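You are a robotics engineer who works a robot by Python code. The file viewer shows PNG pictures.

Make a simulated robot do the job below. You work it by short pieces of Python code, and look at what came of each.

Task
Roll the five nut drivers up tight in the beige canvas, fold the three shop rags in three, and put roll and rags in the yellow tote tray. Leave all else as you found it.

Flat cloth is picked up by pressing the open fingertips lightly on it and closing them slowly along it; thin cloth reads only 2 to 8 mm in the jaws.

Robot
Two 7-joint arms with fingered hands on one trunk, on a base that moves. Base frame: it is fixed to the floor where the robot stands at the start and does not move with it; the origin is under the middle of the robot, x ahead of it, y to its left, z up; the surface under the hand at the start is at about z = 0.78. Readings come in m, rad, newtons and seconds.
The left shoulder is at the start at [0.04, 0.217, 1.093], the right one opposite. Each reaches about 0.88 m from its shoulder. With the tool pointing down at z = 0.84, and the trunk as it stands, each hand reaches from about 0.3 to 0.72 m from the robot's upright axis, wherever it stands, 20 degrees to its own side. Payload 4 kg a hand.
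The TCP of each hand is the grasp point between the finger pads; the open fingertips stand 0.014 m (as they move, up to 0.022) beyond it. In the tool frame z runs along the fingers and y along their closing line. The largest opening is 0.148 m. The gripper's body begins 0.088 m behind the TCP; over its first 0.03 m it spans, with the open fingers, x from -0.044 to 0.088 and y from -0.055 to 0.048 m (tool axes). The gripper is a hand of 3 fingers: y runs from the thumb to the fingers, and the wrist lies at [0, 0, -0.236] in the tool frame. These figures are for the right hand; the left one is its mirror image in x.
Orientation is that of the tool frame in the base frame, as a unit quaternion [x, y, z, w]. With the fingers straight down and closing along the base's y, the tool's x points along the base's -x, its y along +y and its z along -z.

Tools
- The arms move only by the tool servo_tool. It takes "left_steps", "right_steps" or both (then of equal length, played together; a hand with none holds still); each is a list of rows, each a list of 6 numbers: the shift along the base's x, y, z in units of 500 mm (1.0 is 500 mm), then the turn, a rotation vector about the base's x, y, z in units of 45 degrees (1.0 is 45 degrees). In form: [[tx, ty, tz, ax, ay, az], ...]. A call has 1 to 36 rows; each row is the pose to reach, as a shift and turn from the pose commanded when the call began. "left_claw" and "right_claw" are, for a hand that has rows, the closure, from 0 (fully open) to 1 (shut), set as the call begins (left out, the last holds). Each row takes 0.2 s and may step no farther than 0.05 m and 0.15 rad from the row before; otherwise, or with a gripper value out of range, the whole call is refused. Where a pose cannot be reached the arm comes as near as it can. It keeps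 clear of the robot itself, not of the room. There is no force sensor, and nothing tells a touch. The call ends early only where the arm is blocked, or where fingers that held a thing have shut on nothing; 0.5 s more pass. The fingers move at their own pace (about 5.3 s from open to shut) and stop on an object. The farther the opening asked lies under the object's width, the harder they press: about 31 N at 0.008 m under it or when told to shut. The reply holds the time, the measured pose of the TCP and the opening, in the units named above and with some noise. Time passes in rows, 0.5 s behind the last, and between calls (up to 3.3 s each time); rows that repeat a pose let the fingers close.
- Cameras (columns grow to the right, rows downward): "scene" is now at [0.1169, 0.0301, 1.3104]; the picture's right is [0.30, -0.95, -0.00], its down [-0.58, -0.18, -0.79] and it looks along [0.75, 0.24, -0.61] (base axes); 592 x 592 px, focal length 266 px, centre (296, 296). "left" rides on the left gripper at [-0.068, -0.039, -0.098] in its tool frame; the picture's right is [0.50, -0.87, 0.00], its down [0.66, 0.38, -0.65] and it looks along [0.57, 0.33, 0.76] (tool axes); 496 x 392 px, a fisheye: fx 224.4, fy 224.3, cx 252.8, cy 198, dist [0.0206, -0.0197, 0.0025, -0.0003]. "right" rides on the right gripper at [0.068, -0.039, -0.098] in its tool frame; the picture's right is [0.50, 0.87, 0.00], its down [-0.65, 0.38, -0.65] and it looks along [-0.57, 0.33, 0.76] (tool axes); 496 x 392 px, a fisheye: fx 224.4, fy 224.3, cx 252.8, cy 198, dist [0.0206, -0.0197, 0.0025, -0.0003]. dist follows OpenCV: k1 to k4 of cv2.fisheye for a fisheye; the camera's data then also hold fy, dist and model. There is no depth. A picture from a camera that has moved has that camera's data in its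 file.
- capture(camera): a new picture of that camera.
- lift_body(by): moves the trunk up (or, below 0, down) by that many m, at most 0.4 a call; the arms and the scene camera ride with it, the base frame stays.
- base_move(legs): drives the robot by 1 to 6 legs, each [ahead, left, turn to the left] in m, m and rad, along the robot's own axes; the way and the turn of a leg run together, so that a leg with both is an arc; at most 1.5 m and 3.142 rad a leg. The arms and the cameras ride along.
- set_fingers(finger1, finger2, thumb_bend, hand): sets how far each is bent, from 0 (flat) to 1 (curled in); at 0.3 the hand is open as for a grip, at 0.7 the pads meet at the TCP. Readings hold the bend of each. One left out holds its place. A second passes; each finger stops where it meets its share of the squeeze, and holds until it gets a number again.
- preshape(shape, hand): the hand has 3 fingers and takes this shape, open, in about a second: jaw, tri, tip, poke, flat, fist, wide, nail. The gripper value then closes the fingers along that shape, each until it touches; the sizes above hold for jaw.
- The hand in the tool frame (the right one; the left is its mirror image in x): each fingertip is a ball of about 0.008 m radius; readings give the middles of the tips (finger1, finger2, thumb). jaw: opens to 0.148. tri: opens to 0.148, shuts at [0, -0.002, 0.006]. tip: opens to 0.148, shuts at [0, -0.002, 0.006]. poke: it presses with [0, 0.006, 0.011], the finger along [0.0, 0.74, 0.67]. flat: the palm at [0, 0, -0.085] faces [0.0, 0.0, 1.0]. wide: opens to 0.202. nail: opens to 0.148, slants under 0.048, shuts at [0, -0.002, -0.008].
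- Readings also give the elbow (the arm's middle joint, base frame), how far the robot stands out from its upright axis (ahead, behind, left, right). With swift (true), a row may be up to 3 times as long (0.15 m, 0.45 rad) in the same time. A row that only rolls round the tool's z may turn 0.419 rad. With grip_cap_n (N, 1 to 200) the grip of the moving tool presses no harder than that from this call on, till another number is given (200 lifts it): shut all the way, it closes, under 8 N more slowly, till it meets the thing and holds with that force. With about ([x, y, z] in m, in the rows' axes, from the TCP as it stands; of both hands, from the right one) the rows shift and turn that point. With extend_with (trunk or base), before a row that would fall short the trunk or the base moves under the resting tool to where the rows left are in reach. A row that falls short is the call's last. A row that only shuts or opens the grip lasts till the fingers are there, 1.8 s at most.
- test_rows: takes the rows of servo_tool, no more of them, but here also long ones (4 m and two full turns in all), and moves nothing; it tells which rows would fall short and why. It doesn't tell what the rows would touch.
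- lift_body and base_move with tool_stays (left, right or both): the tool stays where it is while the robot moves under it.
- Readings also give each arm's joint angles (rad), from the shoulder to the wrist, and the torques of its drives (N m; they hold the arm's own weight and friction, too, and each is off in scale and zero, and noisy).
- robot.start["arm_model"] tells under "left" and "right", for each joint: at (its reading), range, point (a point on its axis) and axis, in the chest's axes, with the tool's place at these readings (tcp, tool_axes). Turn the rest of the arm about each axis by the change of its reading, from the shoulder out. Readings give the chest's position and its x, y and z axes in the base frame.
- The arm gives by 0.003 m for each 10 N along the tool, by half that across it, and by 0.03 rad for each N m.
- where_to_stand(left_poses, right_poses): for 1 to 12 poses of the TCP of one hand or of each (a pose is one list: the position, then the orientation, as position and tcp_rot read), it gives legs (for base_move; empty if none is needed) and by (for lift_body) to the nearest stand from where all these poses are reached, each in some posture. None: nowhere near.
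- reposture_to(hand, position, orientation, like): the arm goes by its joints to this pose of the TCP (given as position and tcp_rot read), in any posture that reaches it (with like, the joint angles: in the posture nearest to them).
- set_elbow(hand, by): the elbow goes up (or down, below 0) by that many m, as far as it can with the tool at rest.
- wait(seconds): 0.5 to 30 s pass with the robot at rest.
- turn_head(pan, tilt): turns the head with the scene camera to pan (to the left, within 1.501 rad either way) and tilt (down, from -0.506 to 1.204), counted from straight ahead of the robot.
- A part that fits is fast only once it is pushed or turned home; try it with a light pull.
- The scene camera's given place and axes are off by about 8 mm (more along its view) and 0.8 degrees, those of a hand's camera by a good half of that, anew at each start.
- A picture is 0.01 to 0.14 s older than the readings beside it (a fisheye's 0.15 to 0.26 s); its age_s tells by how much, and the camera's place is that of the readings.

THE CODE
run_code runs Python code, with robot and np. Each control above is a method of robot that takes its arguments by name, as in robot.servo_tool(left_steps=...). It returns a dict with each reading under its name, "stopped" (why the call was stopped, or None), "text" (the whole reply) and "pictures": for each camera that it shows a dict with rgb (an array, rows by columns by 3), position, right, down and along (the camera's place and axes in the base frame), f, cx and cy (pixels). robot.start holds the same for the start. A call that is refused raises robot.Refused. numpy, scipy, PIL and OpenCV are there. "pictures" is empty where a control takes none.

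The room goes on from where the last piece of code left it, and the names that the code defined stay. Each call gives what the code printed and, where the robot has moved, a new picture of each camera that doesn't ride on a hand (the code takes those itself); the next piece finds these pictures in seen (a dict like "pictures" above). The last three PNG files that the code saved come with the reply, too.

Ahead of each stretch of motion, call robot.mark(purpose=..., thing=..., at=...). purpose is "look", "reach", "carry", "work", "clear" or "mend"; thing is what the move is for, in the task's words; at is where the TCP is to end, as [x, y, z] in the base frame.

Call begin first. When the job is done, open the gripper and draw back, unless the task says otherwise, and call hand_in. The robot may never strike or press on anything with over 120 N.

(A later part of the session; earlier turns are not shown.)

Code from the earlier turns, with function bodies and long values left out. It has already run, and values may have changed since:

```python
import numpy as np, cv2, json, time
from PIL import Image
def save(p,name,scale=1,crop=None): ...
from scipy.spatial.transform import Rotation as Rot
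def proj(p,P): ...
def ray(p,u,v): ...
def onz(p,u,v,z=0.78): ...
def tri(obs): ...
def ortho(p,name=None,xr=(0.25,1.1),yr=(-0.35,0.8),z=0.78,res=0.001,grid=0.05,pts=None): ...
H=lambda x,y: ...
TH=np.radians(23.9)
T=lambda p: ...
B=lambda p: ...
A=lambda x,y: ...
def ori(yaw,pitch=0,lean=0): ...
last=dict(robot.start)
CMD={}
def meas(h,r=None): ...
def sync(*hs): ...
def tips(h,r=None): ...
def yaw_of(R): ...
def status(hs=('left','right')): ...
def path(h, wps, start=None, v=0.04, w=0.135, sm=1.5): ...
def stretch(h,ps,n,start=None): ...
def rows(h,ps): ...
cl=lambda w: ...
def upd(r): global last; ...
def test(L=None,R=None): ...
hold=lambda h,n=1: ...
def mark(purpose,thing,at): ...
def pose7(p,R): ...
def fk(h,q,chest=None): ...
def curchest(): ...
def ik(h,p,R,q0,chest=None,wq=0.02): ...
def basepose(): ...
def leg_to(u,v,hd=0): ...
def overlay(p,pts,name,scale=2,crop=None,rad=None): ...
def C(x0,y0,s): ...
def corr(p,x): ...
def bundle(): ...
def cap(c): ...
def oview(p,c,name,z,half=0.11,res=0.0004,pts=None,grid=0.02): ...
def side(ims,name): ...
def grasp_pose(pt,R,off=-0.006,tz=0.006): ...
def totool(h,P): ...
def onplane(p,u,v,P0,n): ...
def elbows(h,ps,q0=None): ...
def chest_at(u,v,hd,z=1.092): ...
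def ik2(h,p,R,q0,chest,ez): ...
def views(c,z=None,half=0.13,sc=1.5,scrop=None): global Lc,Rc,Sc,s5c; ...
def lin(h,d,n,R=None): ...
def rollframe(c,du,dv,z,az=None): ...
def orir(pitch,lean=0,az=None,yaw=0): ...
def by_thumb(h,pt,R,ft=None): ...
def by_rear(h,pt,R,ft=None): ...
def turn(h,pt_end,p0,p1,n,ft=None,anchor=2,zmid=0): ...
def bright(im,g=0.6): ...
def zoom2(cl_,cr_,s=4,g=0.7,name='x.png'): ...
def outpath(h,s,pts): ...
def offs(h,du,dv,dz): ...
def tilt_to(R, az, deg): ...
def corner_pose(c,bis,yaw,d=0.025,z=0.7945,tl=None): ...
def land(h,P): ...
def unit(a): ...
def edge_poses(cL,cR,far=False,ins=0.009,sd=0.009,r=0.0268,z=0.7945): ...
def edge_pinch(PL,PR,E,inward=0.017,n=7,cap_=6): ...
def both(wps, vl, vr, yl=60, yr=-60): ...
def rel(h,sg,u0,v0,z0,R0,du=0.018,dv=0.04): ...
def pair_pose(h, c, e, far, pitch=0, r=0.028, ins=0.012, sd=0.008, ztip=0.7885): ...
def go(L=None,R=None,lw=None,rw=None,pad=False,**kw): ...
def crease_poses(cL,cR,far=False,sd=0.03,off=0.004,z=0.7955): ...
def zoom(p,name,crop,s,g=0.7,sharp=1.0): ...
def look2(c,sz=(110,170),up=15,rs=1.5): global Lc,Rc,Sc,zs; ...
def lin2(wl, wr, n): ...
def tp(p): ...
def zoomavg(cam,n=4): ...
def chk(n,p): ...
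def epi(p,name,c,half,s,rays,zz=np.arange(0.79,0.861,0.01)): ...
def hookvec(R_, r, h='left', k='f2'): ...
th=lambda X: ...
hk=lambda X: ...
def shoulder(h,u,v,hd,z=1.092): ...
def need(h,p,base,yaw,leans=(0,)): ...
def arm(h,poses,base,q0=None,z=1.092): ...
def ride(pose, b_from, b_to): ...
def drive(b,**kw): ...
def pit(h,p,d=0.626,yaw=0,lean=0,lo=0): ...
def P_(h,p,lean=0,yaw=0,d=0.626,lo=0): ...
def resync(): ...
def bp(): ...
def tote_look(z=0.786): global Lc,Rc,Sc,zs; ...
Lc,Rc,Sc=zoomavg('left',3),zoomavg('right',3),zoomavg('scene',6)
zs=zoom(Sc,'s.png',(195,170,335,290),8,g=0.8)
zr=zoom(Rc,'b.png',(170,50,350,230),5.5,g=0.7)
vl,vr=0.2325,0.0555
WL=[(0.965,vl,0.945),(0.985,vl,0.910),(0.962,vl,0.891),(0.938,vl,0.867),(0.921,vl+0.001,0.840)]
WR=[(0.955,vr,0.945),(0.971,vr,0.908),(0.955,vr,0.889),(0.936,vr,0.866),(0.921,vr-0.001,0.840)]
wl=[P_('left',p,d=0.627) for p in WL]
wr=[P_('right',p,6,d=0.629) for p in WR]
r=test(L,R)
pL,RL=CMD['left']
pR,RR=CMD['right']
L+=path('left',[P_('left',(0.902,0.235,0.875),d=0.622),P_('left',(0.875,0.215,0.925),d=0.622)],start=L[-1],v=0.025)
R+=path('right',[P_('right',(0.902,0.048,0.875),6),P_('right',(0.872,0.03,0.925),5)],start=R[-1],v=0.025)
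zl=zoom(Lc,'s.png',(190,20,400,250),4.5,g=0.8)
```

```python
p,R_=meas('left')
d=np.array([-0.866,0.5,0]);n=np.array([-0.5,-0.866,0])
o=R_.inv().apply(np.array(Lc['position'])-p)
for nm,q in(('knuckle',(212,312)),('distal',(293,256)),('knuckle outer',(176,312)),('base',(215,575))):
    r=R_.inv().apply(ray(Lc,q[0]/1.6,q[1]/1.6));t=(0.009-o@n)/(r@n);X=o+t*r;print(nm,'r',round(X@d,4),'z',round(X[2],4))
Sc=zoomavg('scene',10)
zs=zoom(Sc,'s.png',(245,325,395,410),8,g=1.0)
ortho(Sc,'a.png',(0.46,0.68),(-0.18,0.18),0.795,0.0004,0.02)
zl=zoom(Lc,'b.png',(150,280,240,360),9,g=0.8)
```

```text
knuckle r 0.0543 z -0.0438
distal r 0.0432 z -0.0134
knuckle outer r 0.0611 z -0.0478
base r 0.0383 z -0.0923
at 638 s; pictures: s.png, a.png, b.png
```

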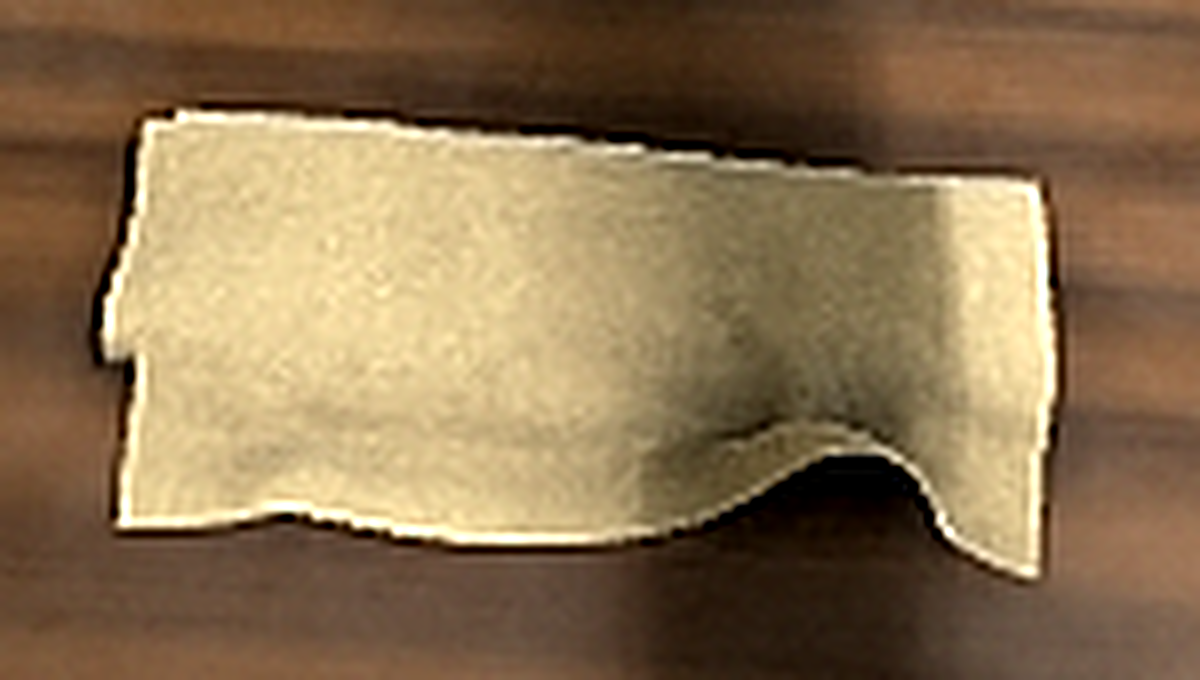

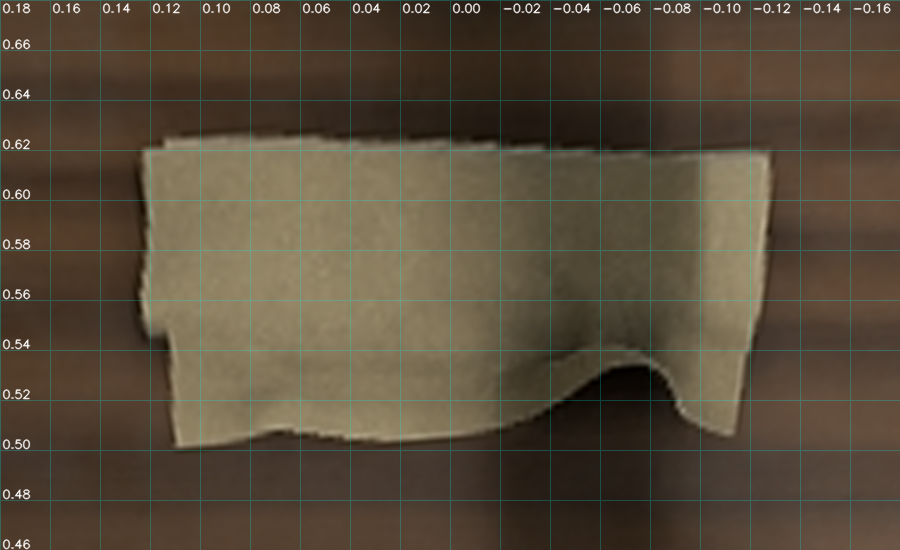

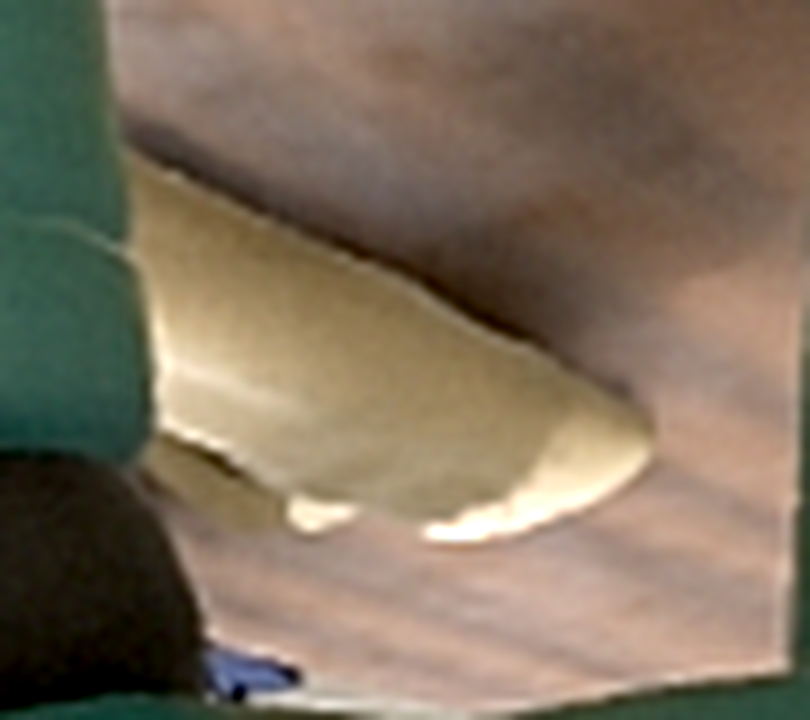

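```python
BR_=(-0.02,-0.115,4.8)
GL=(np.array([0.552,0.062,0.85]),ori(0));GR=(np.array([0.549,-0.070,0.85]),ori(0))
print(arm('left',[GL,((0.55,0.062,0.797),ori(0))],BR_).round(2));print(arm('right',[GR,((0.55,-0.07,0.797),ori(0))],BR_).round(2))
mark('reach','canvas roll',(0.551,0.062,0.797))
for h in('left','right'): upd(robot.set_fingers(finger1=0.58,finger2=0.58,thumb_bend=0.27,hand=h))
drive(BR_);resync()
L,R=lin2([GL],[GR],[6])
r=test(L,R);print(elbows('left',L)[:,1].round(3))
if 'every row' in r['text']:
    go(L,R)
    status()
    Lc,Rc,Sc=zoomavg('left',4),zoomavg('right',4),zoomavg('scene',6)
    side([cv2.resize(Lc['rgb'],None,fx=1.6,fy=1.6,interpolation=cv2.INTER_CUBIC),cv2.resize(Rc['rgb'],None,fx=1.6,fy=1.6,interpolation=cv2.INTER_CUBIC)],'h.png')
    a=ortho(Lc,None,(0.46,0.68),(-0.16,0.18),0.795,0.00045,0.02);b=ortho(Rc,None,(0.46,0.68),(-0.18,0.16),0.795,0.00045,0.02)
    side([a,b],'c.png')
```

```text
[[ 0.34  0.24  1.14  0.55  0.    0.    1.73  0.36 -1.92  1.29 -1.81  1.6   0.32]
 [ 0.34  0.23  1.11  0.55  0.    0.    1.64  0.36 -1.92  1.29 -1.85  1.52  0.36]]
[[ 0.4  -0.3   1.13  0.57  0.    0.    1.7   0.09 -1.85  1.16 -1.84  1.65  0.62]
 [ 0.4  -0.3   1.1   0.57  0.    0.    1.6   0.08 -1.87  1.14 -1.87  1.57  0.65]]
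base [-0.0189 -0.1147  4.3468] None
every row is in reach
left fingertips at the last pose, as now bent (base frame): [[0.453, 0.3, 0.844], [0.475, 0.25, 0.844], [0.563, 0.318, 0.848]]
right fingertips at the last pose, as now bent (base frame): [[0.527, 0.127, 0.844], [0.504, 0.177, 0.844], [0.591, 0.185, 0.844]]
[0.178 0.19  0.204 0.214 0.223 0.231 0.235 0.237]
left p [0.552  0.0622 0.8502] err [0.  0.2 0.2] rerr [ 0.1 -0.2  0.1] yaw 0 z [ 0.  0. -1.] w 0.0963 elb [0.338 0.24  1.145]
    q [1.747, 0.379, -1.909, 1.335, -1.829, 1.606, 0.349] tq [18.2, 0.18, 7.36, -2.48, -0.52, -0.04, 0.05] bend [0.57, 0.57, 0.29]
    tips [[0.5365, 0.0903, 0.8442], [0.5351, 0.0354, 0.8442], [0.6434, 0.0613, 0.8485]]
right p [ 0.5489 -0.0701  0.85  ] err [-0.1 -0.1  0. ] rerr [-0.5 -0.2  0.6] yaw 1 z [ 0.   -0.01 -1.  ] w 0.0813 elb [ 0.401 -0.305  1.137]
    q [1.712, 0.098, -1.854, 1.197, -1.845, 1.649, 0.634] tq [20.87, 0.03, 5.7, -1.52, -0.03, -0.23, -0.05] bend [0.57, 0.57, 0.34]
    tips [[0.5338, -0.0974, 0.8446], [0.5328, -0.0421, 0.8445], [0.625, -0.0692, 0.8427]]
t 646.5 stopped None chest [-0.014 -0.114  1.092]
at 647 s; pictures: scene, h.png, c.png
```

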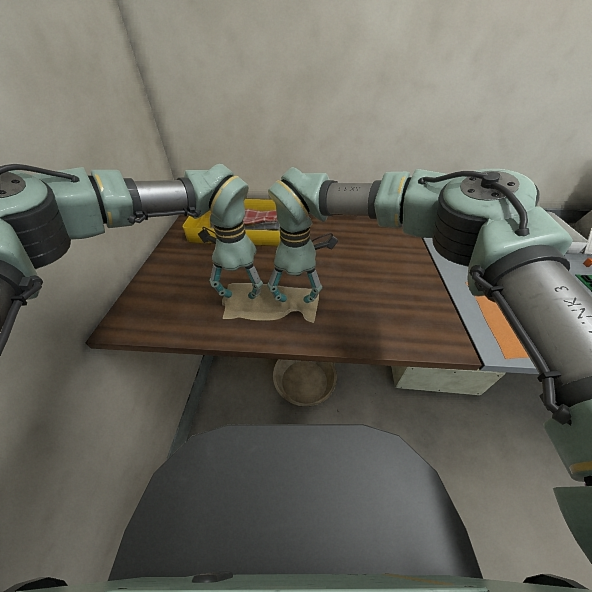

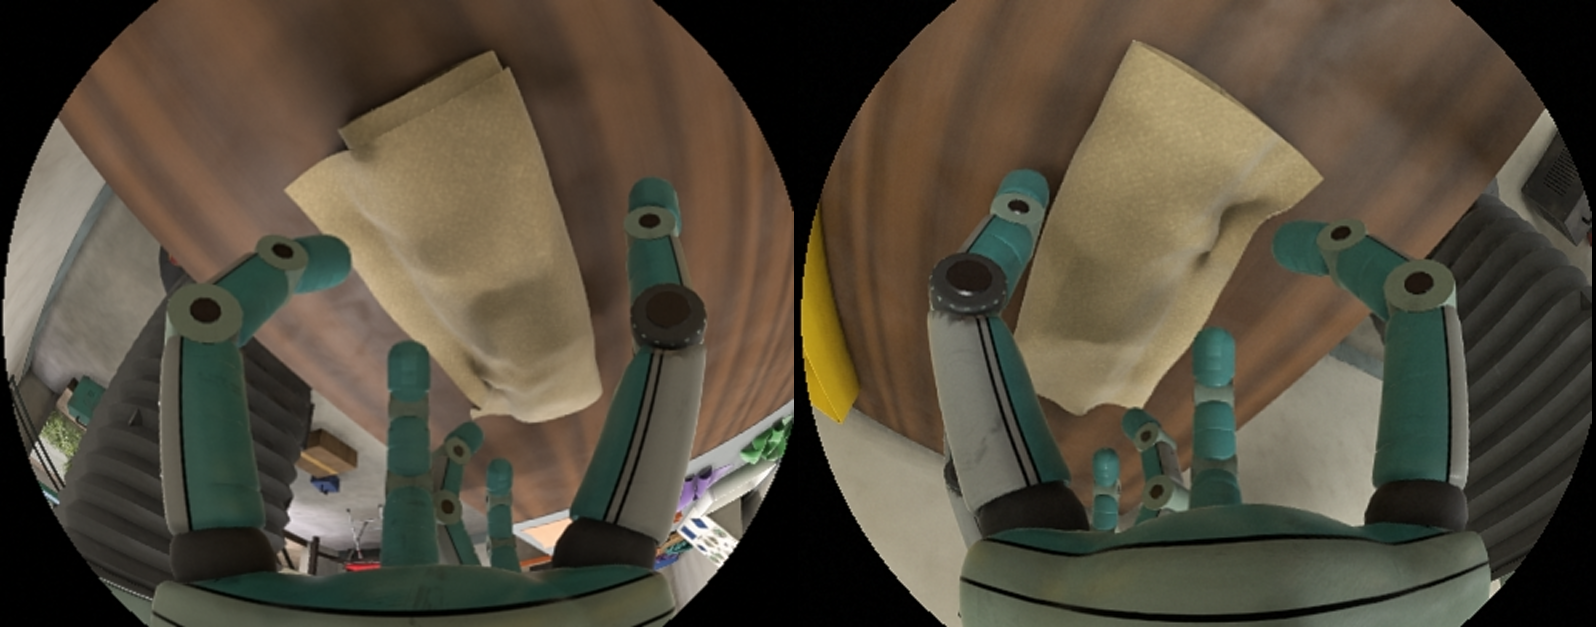

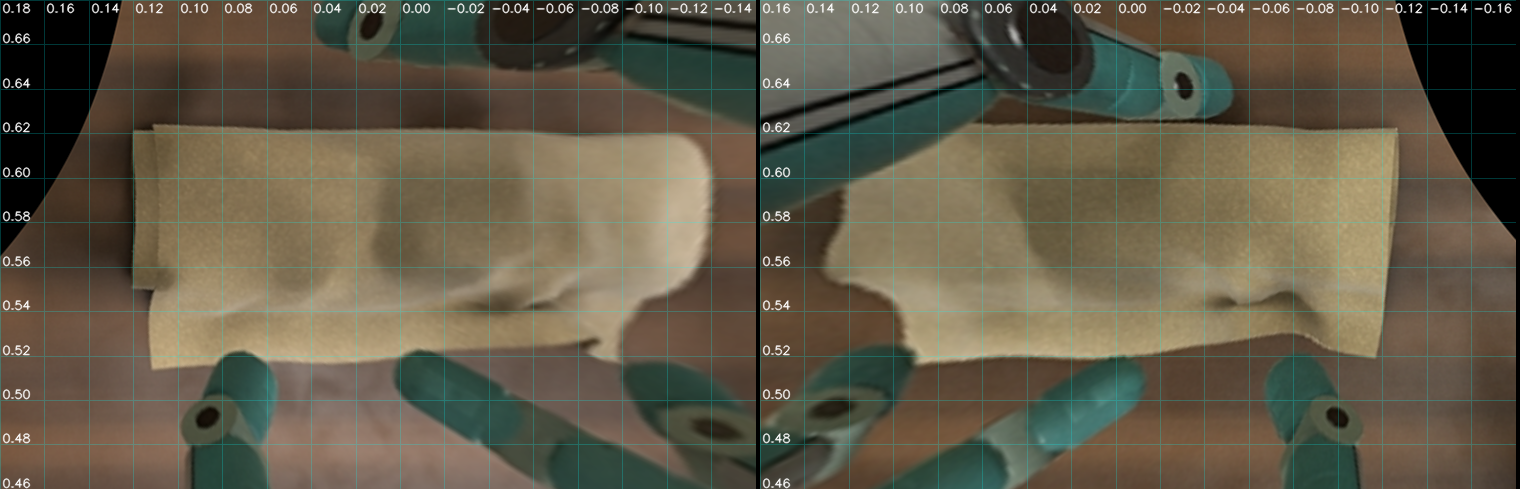

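```python
print('bucket rim/floor',onz(Sc,305,405,0.25).round(3),onz(Sc,305,405,0.3).round(3),onz(Sc,305,395,0.0).round(3))
upd(robot.set_fingers(thumb_bend=0.27,hand='right'))
PL=(np.array([0.550,0.062,0.7985]),ori(0));PR=(np.array([0.550,-0.070,0.7985]),ori(0))
L,R=lin2([PL],[PR],[4])
go(L,R,grip_cap_n=20)
status()
Lc,Rc=cap('left'),cap('right')
side([cv2.resize(Lc['rgb'],None,fx=1.6,fy=1.6,interpolation=cv2.INTER_CUBIC),cv2.resize(Rc['rgb'],None,fx=1.6,fy=1.6,interpolation=cv2.INTER_CUBIC)],'h.png')
```

```text
bucket rim/floor [ 0.522 -0.108  0.25 ] [ 0.502 -0.108  0.3  ] [ 0.673 -0.106  0.   ]
left p [0.5497 0.0628 0.7987] err [-0.3  0.8  0.2] rerr [ 0.1 -0.2  0.2] yaw 0 z [ 0.  0. -1.] w 0.0946 elb [0.342 0.24  1.112]
    q [1.655, 0.377, -1.918, 1.332, -1.869, 1.524, 0.398] tq [17.39, 0.38, 6.06, -2.56, -0.39, -0.04, -0.07] bend [0.57, 0.57, 0.3]
    tips [[0.5341, 0.0909, 0.7927], [0.5328, 0.0359, 0.7927], [0.6394, 0.0627, 0.796]]
right p [ 0.5505 -0.0703  0.7991] err [ 0.5 -0.3  0.6] rerr [-0.5 -0.3  0.6] yaw 1 z [ 0.01 -0.01 -1.  ] w 0.095 elb [ 0.402 -0.302  1.103]
    q [1.623, 0.087, -1.874, 1.169, -1.88, 1.574, 0.661] tq [19.7, 0.91, 6.01, -1.45, -0.02, -0.16, -0.13] bend [0.57, 0.57, 0.31]
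    tips [[0.5354, -0.0976, 0.7936], [0.5345, -0.0423, 0.7936], [0.6413, -0.0691, 0.7972]]
t 649.8 stopped None chest [-0.014 -0.114  1.092]
at 650 s; pictures: scene, h.png
```

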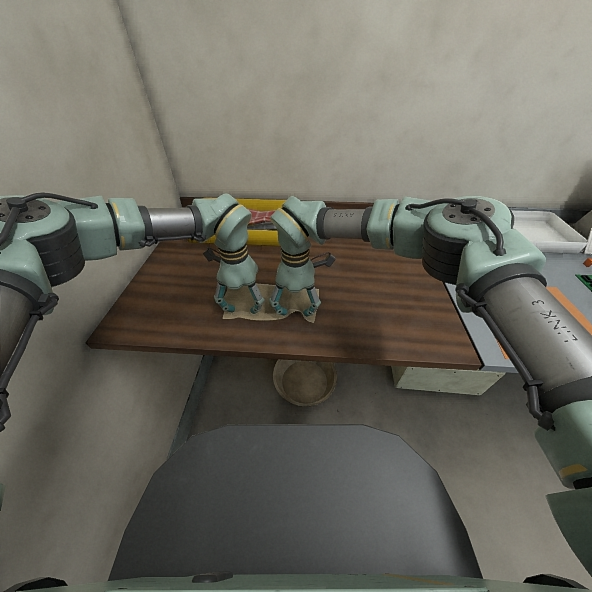

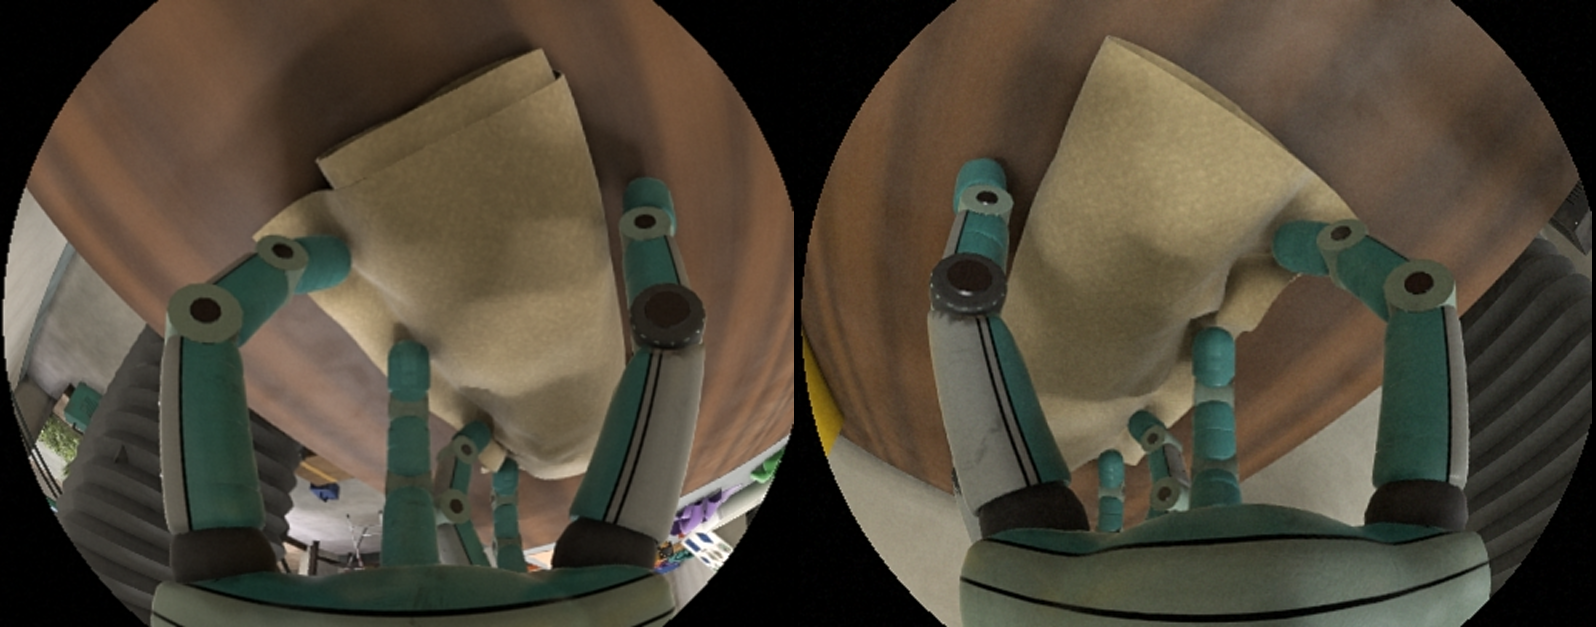

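```python
mark('work','canvas roll',(0.55,0.062,0.797))
for h in('left','right'): upd(robot.set_fingers(thumb_bend=0.60,hand=h))
L,R=lin2([(PL[0]-[0,0,0.0012],PL[1])],[(PR[0]-[0,0,0.0016],PR[1])],[10])
go(L,R)
status()
Lc,Rc=cap('left'),cap('right')
side([cv2.resize(Lc['rgb'],None,fx=1.6,fy=1.6,interpolation=cv2.INTER_CUBIC),cv2.resize(Rc['rgb'],None,fx=1.6,fy=1.6,interpolation=cv2.INTER_CUBIC)],'h.png')
```

```text
left p [0.5497 0.0626 0.7983] err [-0.3  0.6  1. ] rerr [ 0.1 -0.2  0.1] yaw 0 z [ 0.  0. -1.] w 0.0366 elb [0.343 0.24  1.112]
    q [1.653, 0.377, -1.918, 1.328, -1.868, 1.522, 0.394] tq [17.98, 0.14, 6.36, -2.52, -0.53, -0.13, 0.0] bend [0.57, 0.57, 0.6]
    tips [[0.5334, 0.0902, 0.7923], [0.5317, 0.0356, 0.7921], [0.5761, 0.0629, 0.7919]]
right p [ 0.5504 -0.0705  0.7985] err [ 0.4 -0.5  1.6] rerr [-0.5 -0.2  0.5] yaw 0 z [ 0.   -0.01 -1.  ] w 0.0474 elb [ 0.403 -0.301  1.103]
    q [1.621, 0.087, -1.874, 1.168, -1.88, 1.574, 0.66] tq [19.4, -0.35, 5.62, -0.92, 0.19, -0.3, -0.15] bend [0.56, 0.54, 0.58]
    tips [[0.5306, -0.0976, 0.7932], [0.5273, -0.0413, 0.7904], [0.5863, -0.0705, 0.7911]]
t 655.2 stopped None chest [-0.015 -0.114  1.092]
at 655 s; pictures: scene, h.png
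```

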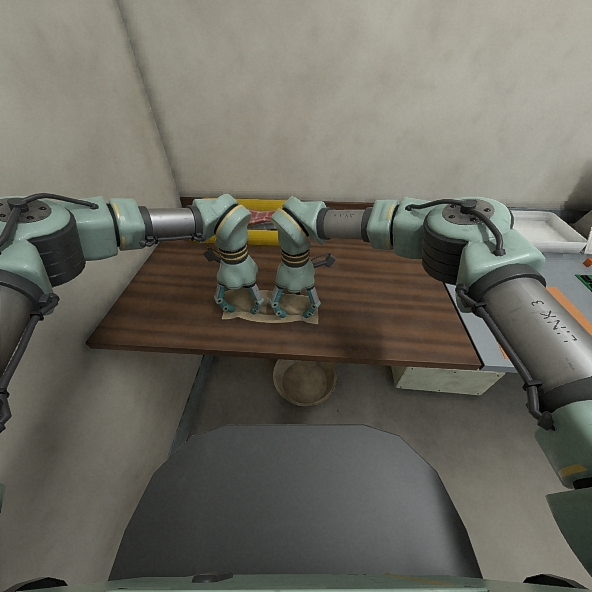

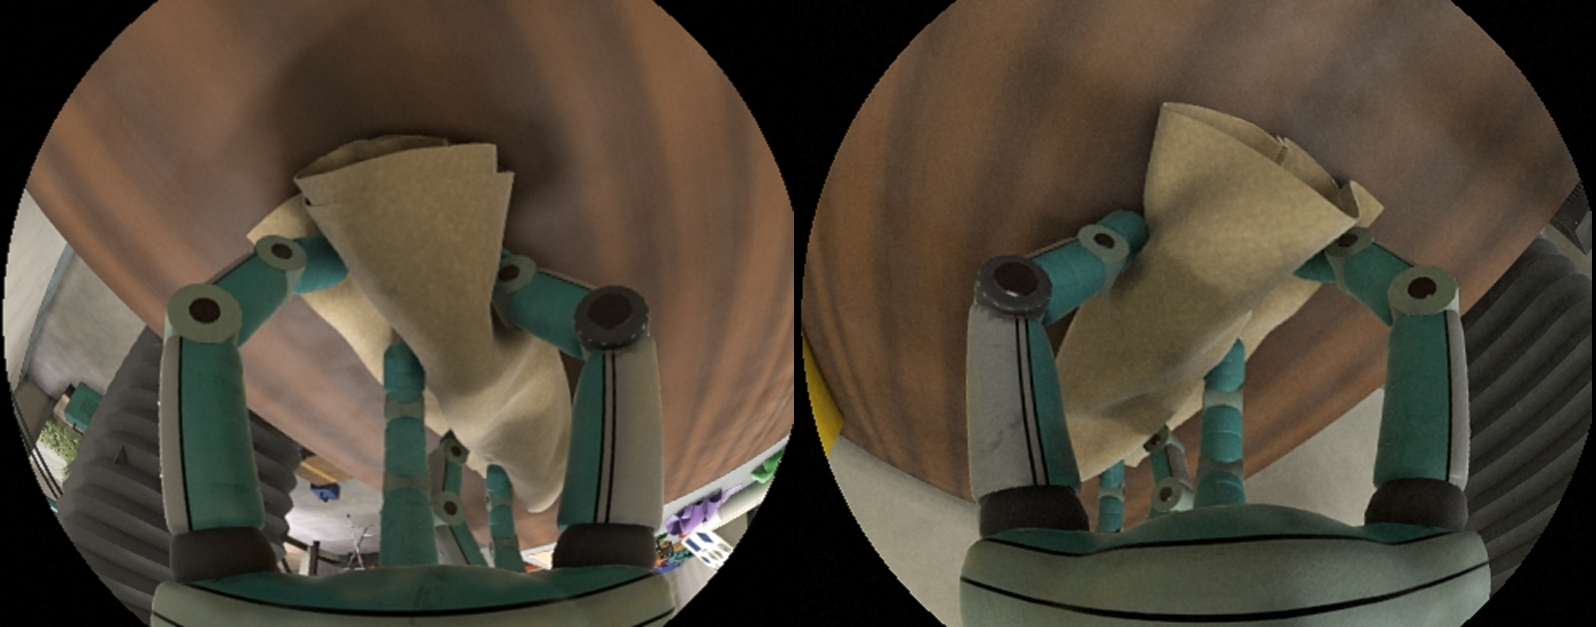

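```python
upd(robot.set_fingers(thumb_bend=0.645,hand='left'))
print(last['left_bend'],tips('left').round(4).tolist())
mark('carry','canvas roll',(0.89,0.208,0.805))
L,R=lin2([((0.552,0.062,0.815),ori(0)),((0.56,0.062,0.85),ori(0,2))],[((0.552,-0.070,0.815),ori(0)),((0.56,-0.070,0.85),ori(0,2))],[3,3])
go(L,R)
status()
Lc,Rc,Sc=zoomavg('left',2),zoomavg('right',2),zoomavg('scene',6)
side([cv2.resize(Lc['rgb'],None,fx=1.6,fy=1.6,interpolation=cv2.INTER_CUBIC),cv2.resize(Rc['rgb'],None,fx=1.6,fy=1.6,interpolation=cv2.INTER_CUBIC)],'h.png')
zs=zoom(Sc,'s.png',(195,245,345,335),8,g=1.0)
```

```text
[0.57, 0.56, 0.63] [[0.5337, 0.0903, 0.7923], [0.5318, 0.035, 0.7918], [0.573, 0.0626, 0.7917]]
left p [0.5593 0.063  0.8499] err [-0.7  1.  -0.1] rerr [0.2 0.1 0.4] yaw 0 z [ 0.03  0.   -1.  ] w 0.0301 elb [0.338 0.24  1.144]
    q [1.744, 0.38, -1.906, 1.335, -1.848, 1.583, 0.368] tq [18.37, 0.46, 6.63, -2.97, -0.5, 0.07, -0.02] bend [0.57, 0.57, 0.64]
    tips [[0.543, 0.0905, 0.8434], [0.543, 0.035, 0.8426], [0.5784, 0.0627, 0.8442]]
right p [ 0.5606 -0.0702  0.8505] err [ 0.6 -0.2  0.5] rerr [-0.3 -0.1  0.6] yaw 1 z [ 0.04 -0.   -1.  ] w 0.0358 elb [ 0.4   -0.304  1.137]
    q [1.714, 0.093, -1.859, 1.175, -1.857, 1.628, 0.628] tq [21.07, 0.11, 5.71, -1.82, -0.01, -0.15, -0.14] bend [0.57, 0.57, 0.6]
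    tips [[0.5448, -0.098, 0.8441], [0.5448, -0.0418, 0.8438], [0.5882, -0.0702, 0.8454]]
t 658.7 stopped None chest [-0.014 -0.114  1.092]
at 659 s; pictures: scene, h.png, s.png
```

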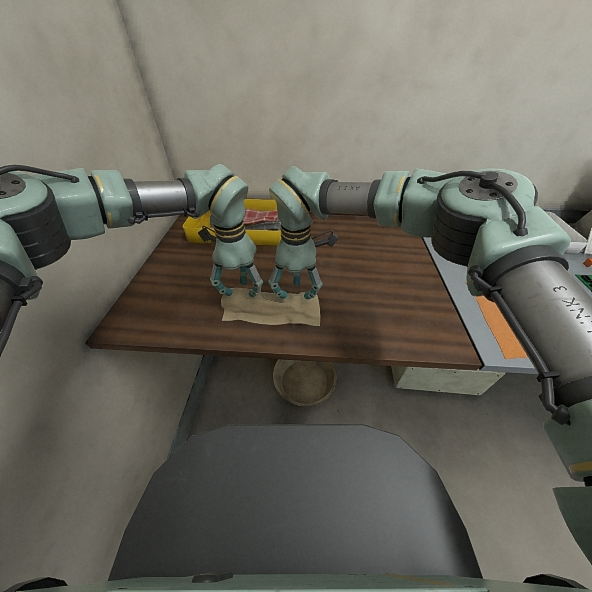

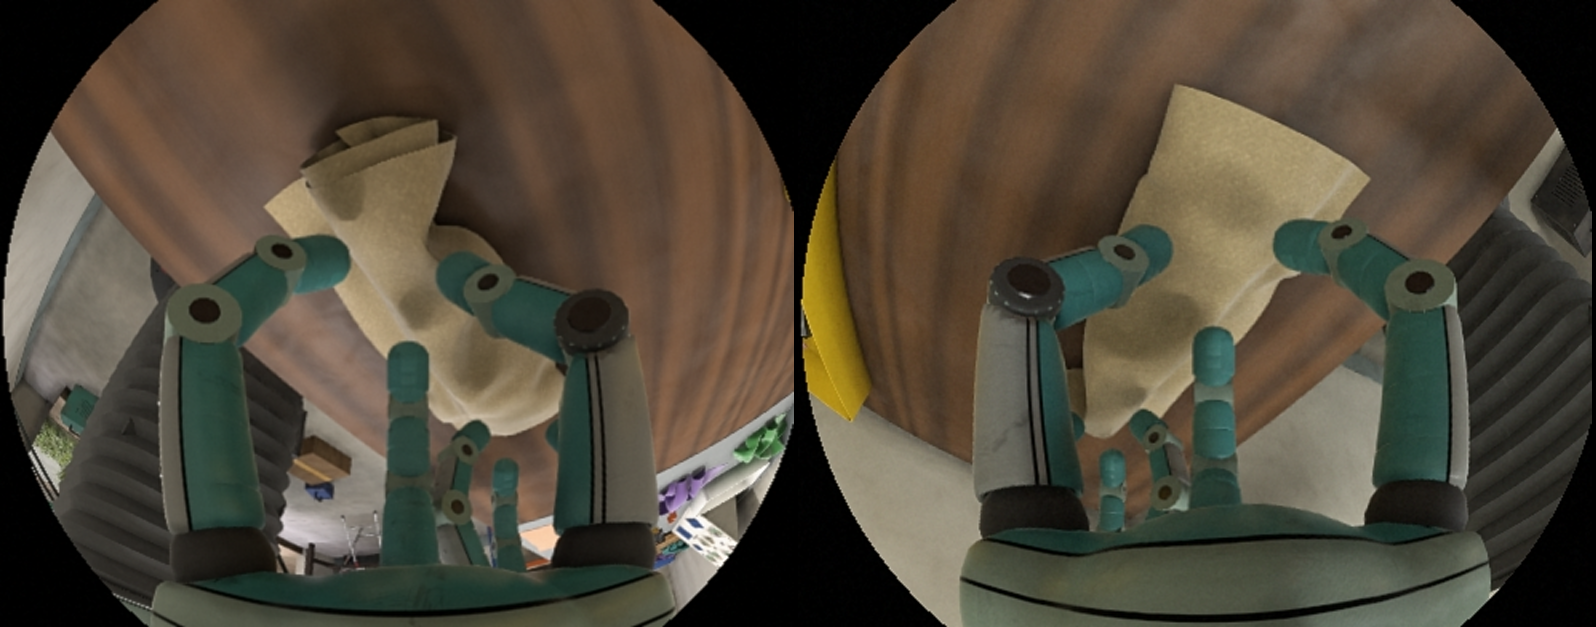

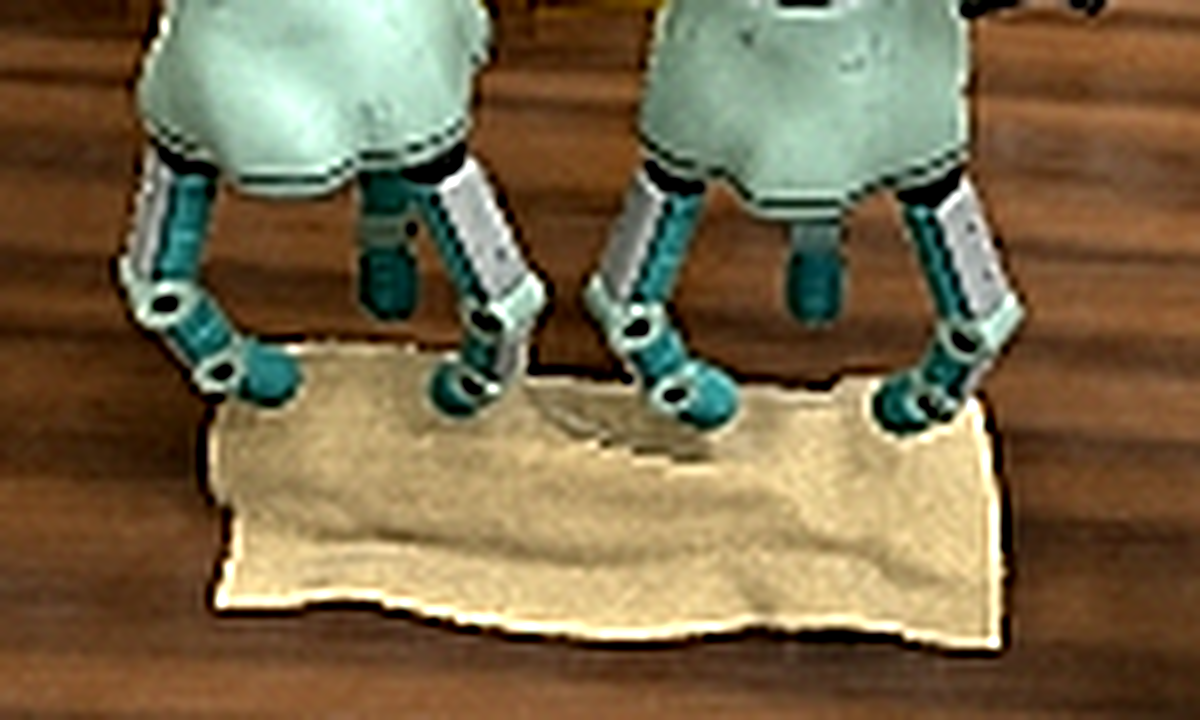

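```python
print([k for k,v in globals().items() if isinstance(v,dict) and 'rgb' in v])
import glob,os
print(sorted(glob.glob('*.png')))
st=robot.start['pictures']['scene']
stb=dict(st);
stb['position']=T(st['position'])
Rz=Rot.from_rotvec([0,0,-TH])
for k in('right','down','along'): stb[k]=Rz.apply(st[k])
ortho(stb,'a.png',(0.42,1.05),(-0.5,0.42),0.785,0.0008,0.05)
Lc,Rc=zoomavg('left',4),zoomavg('right',4)
a=ortho(Lc,None,(0.46,0.68),(-0.16,0.18),0.795,0.00045,0.02);b=ortho(Rc,None,(0.46,0.68),(-0.18,0.16),0.795,0.00045,0.02)
side([a,b],'c.png')
zl=zoom(Lc,'b.png',(150,50,380,290),4.5,g=0.9)
```

```text
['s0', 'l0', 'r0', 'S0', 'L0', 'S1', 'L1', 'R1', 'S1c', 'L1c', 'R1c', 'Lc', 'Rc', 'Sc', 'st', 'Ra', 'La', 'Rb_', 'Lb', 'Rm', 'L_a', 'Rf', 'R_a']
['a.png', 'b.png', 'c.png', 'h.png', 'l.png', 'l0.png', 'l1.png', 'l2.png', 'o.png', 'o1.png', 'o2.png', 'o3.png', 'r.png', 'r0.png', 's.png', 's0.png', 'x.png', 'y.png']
at 659 s; pictures: a.png, c.png, b.png
```

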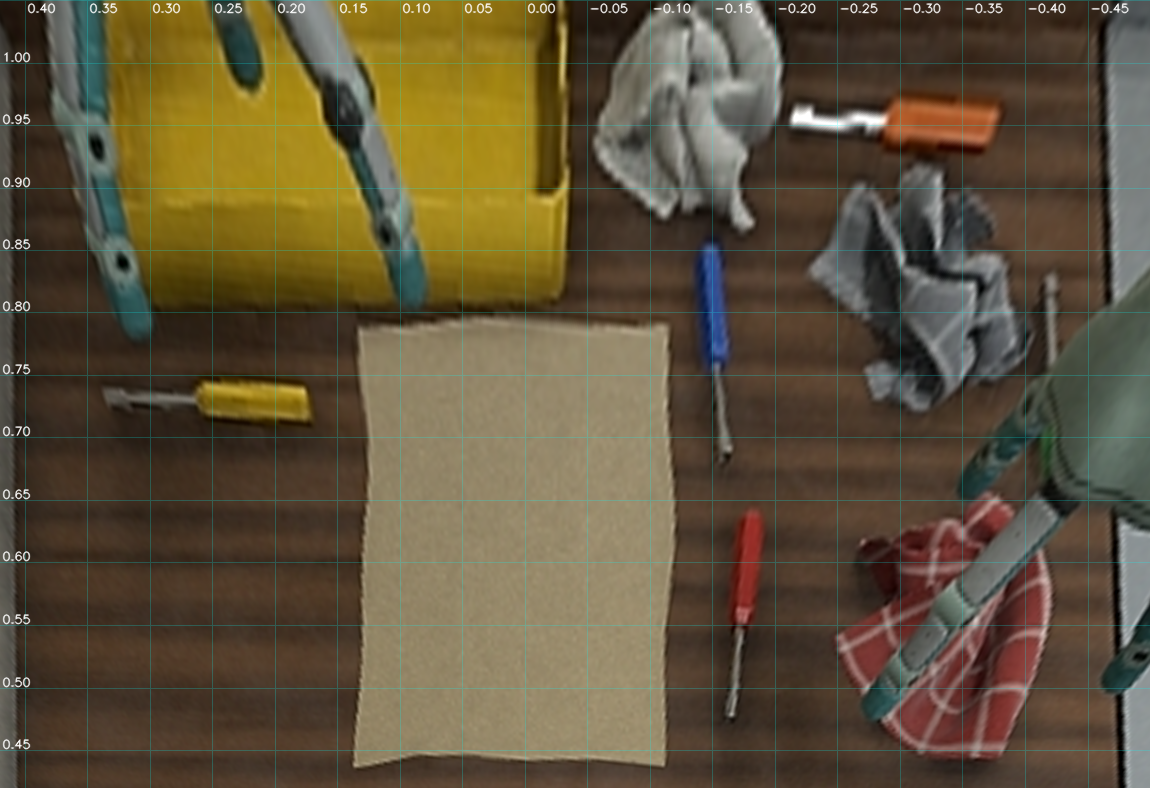

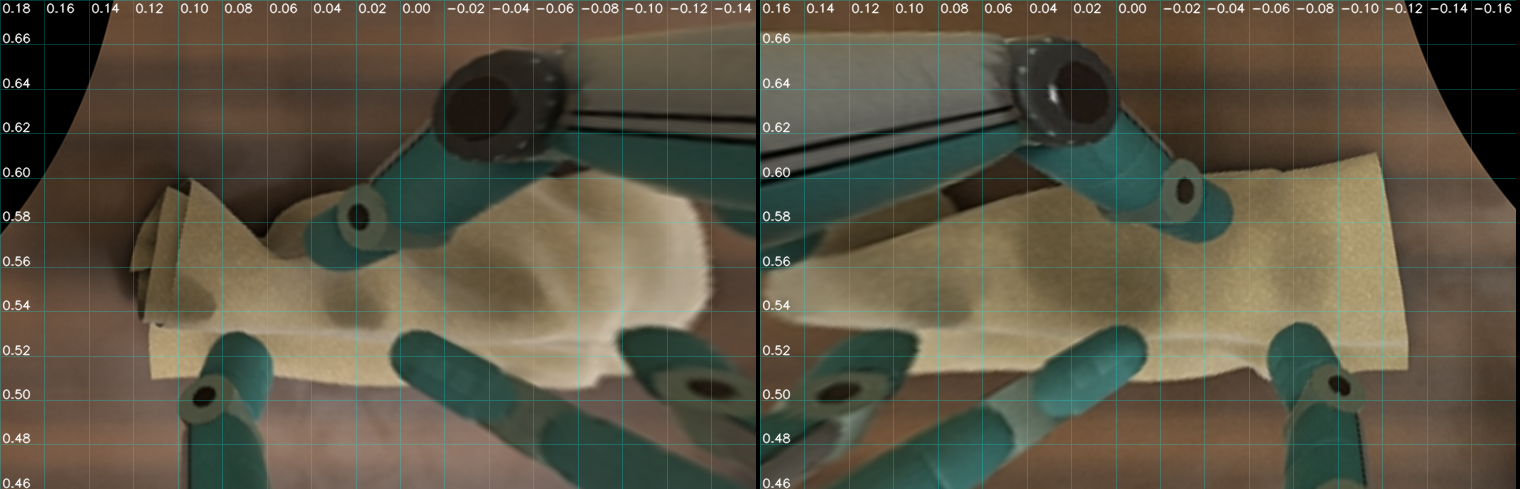

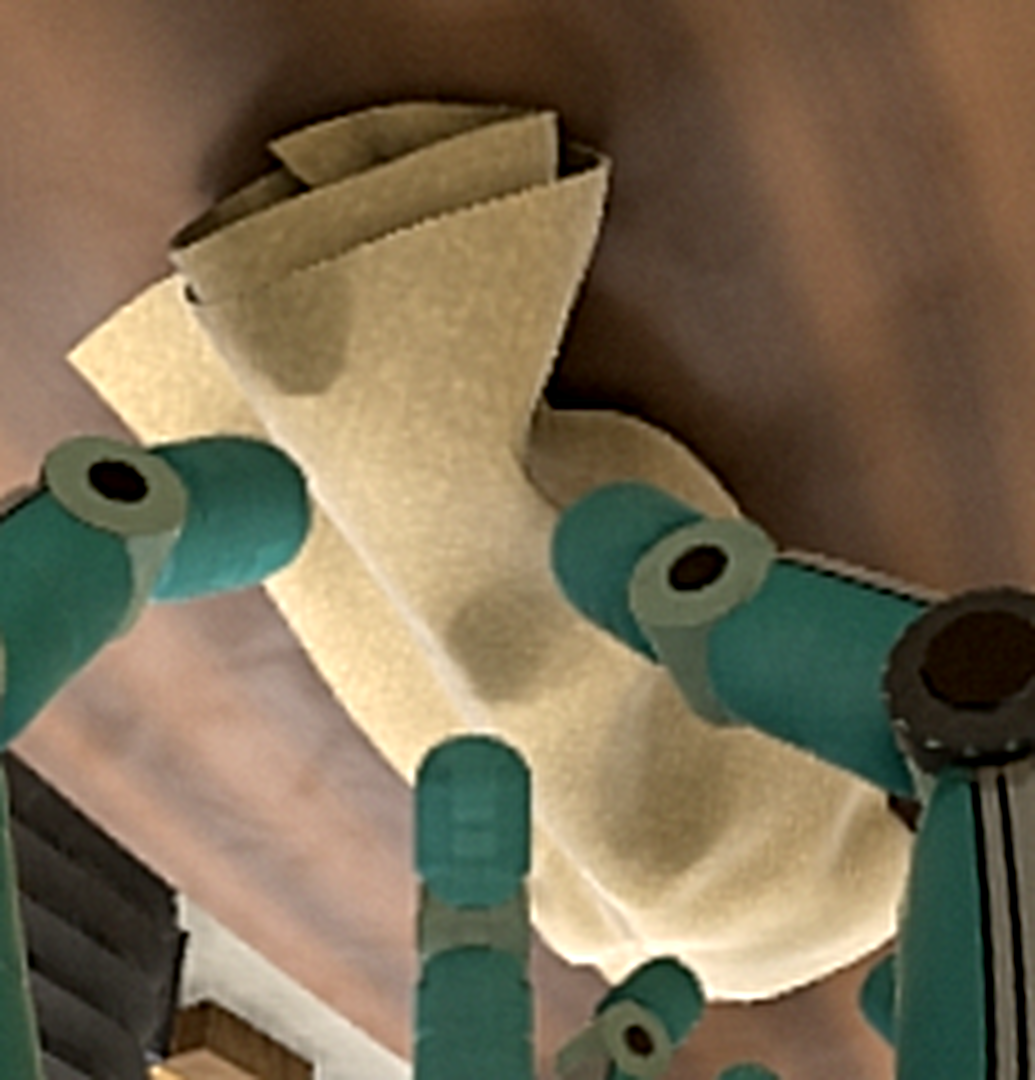

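```python
ims=[]
for k in ['L1','R1','Ra','La','Rb_','Lb','Rm','L_a','Rf','R_a']:
    p=globals()[k];im=p['rgb'].copy()
    if im.shape[:2]!=(392,496): im=cv2.resize(im,(496,392))
    cv2.putText(im,k+' '+str(np.round(p['position'],2)),(5,15),0,0.5,(255,255,0),1);ims.append(im)
Image.fromarray(np.vstack([np.hstack(ims[0:4]),np.hstack(ims[4:8]),np.hstack(ims[8:10]+[ims[0]*0]*2)])).save('a.png')
ims=[]
for f in ['l.png','l1.png','l2.png','o.png','o2.png','o3.png','r.png','x.png','y.png']:
    im=np.array(Image.open(f).convert('RGB'));s=min(600/im.shape[1],450/im.shape[0]);im=cv2.resize(im,None,fx=s,fy=s,interpolation=cv2.INTER_AREA);c=np.zeros((450,600,3),np.uint8);c[:im.shape[0],:im.shape[1]]=im;cv2.putText(c,f,(5,440),0,0.6,(255,255,0),1);ims.append(c)
Image.fromarray(np.vstack([np.hstack(ims[i:i+3]) for i in(0,3,6)])).save('b.png')
```

```text
at 659 s; pictures: a.png, b.png
```

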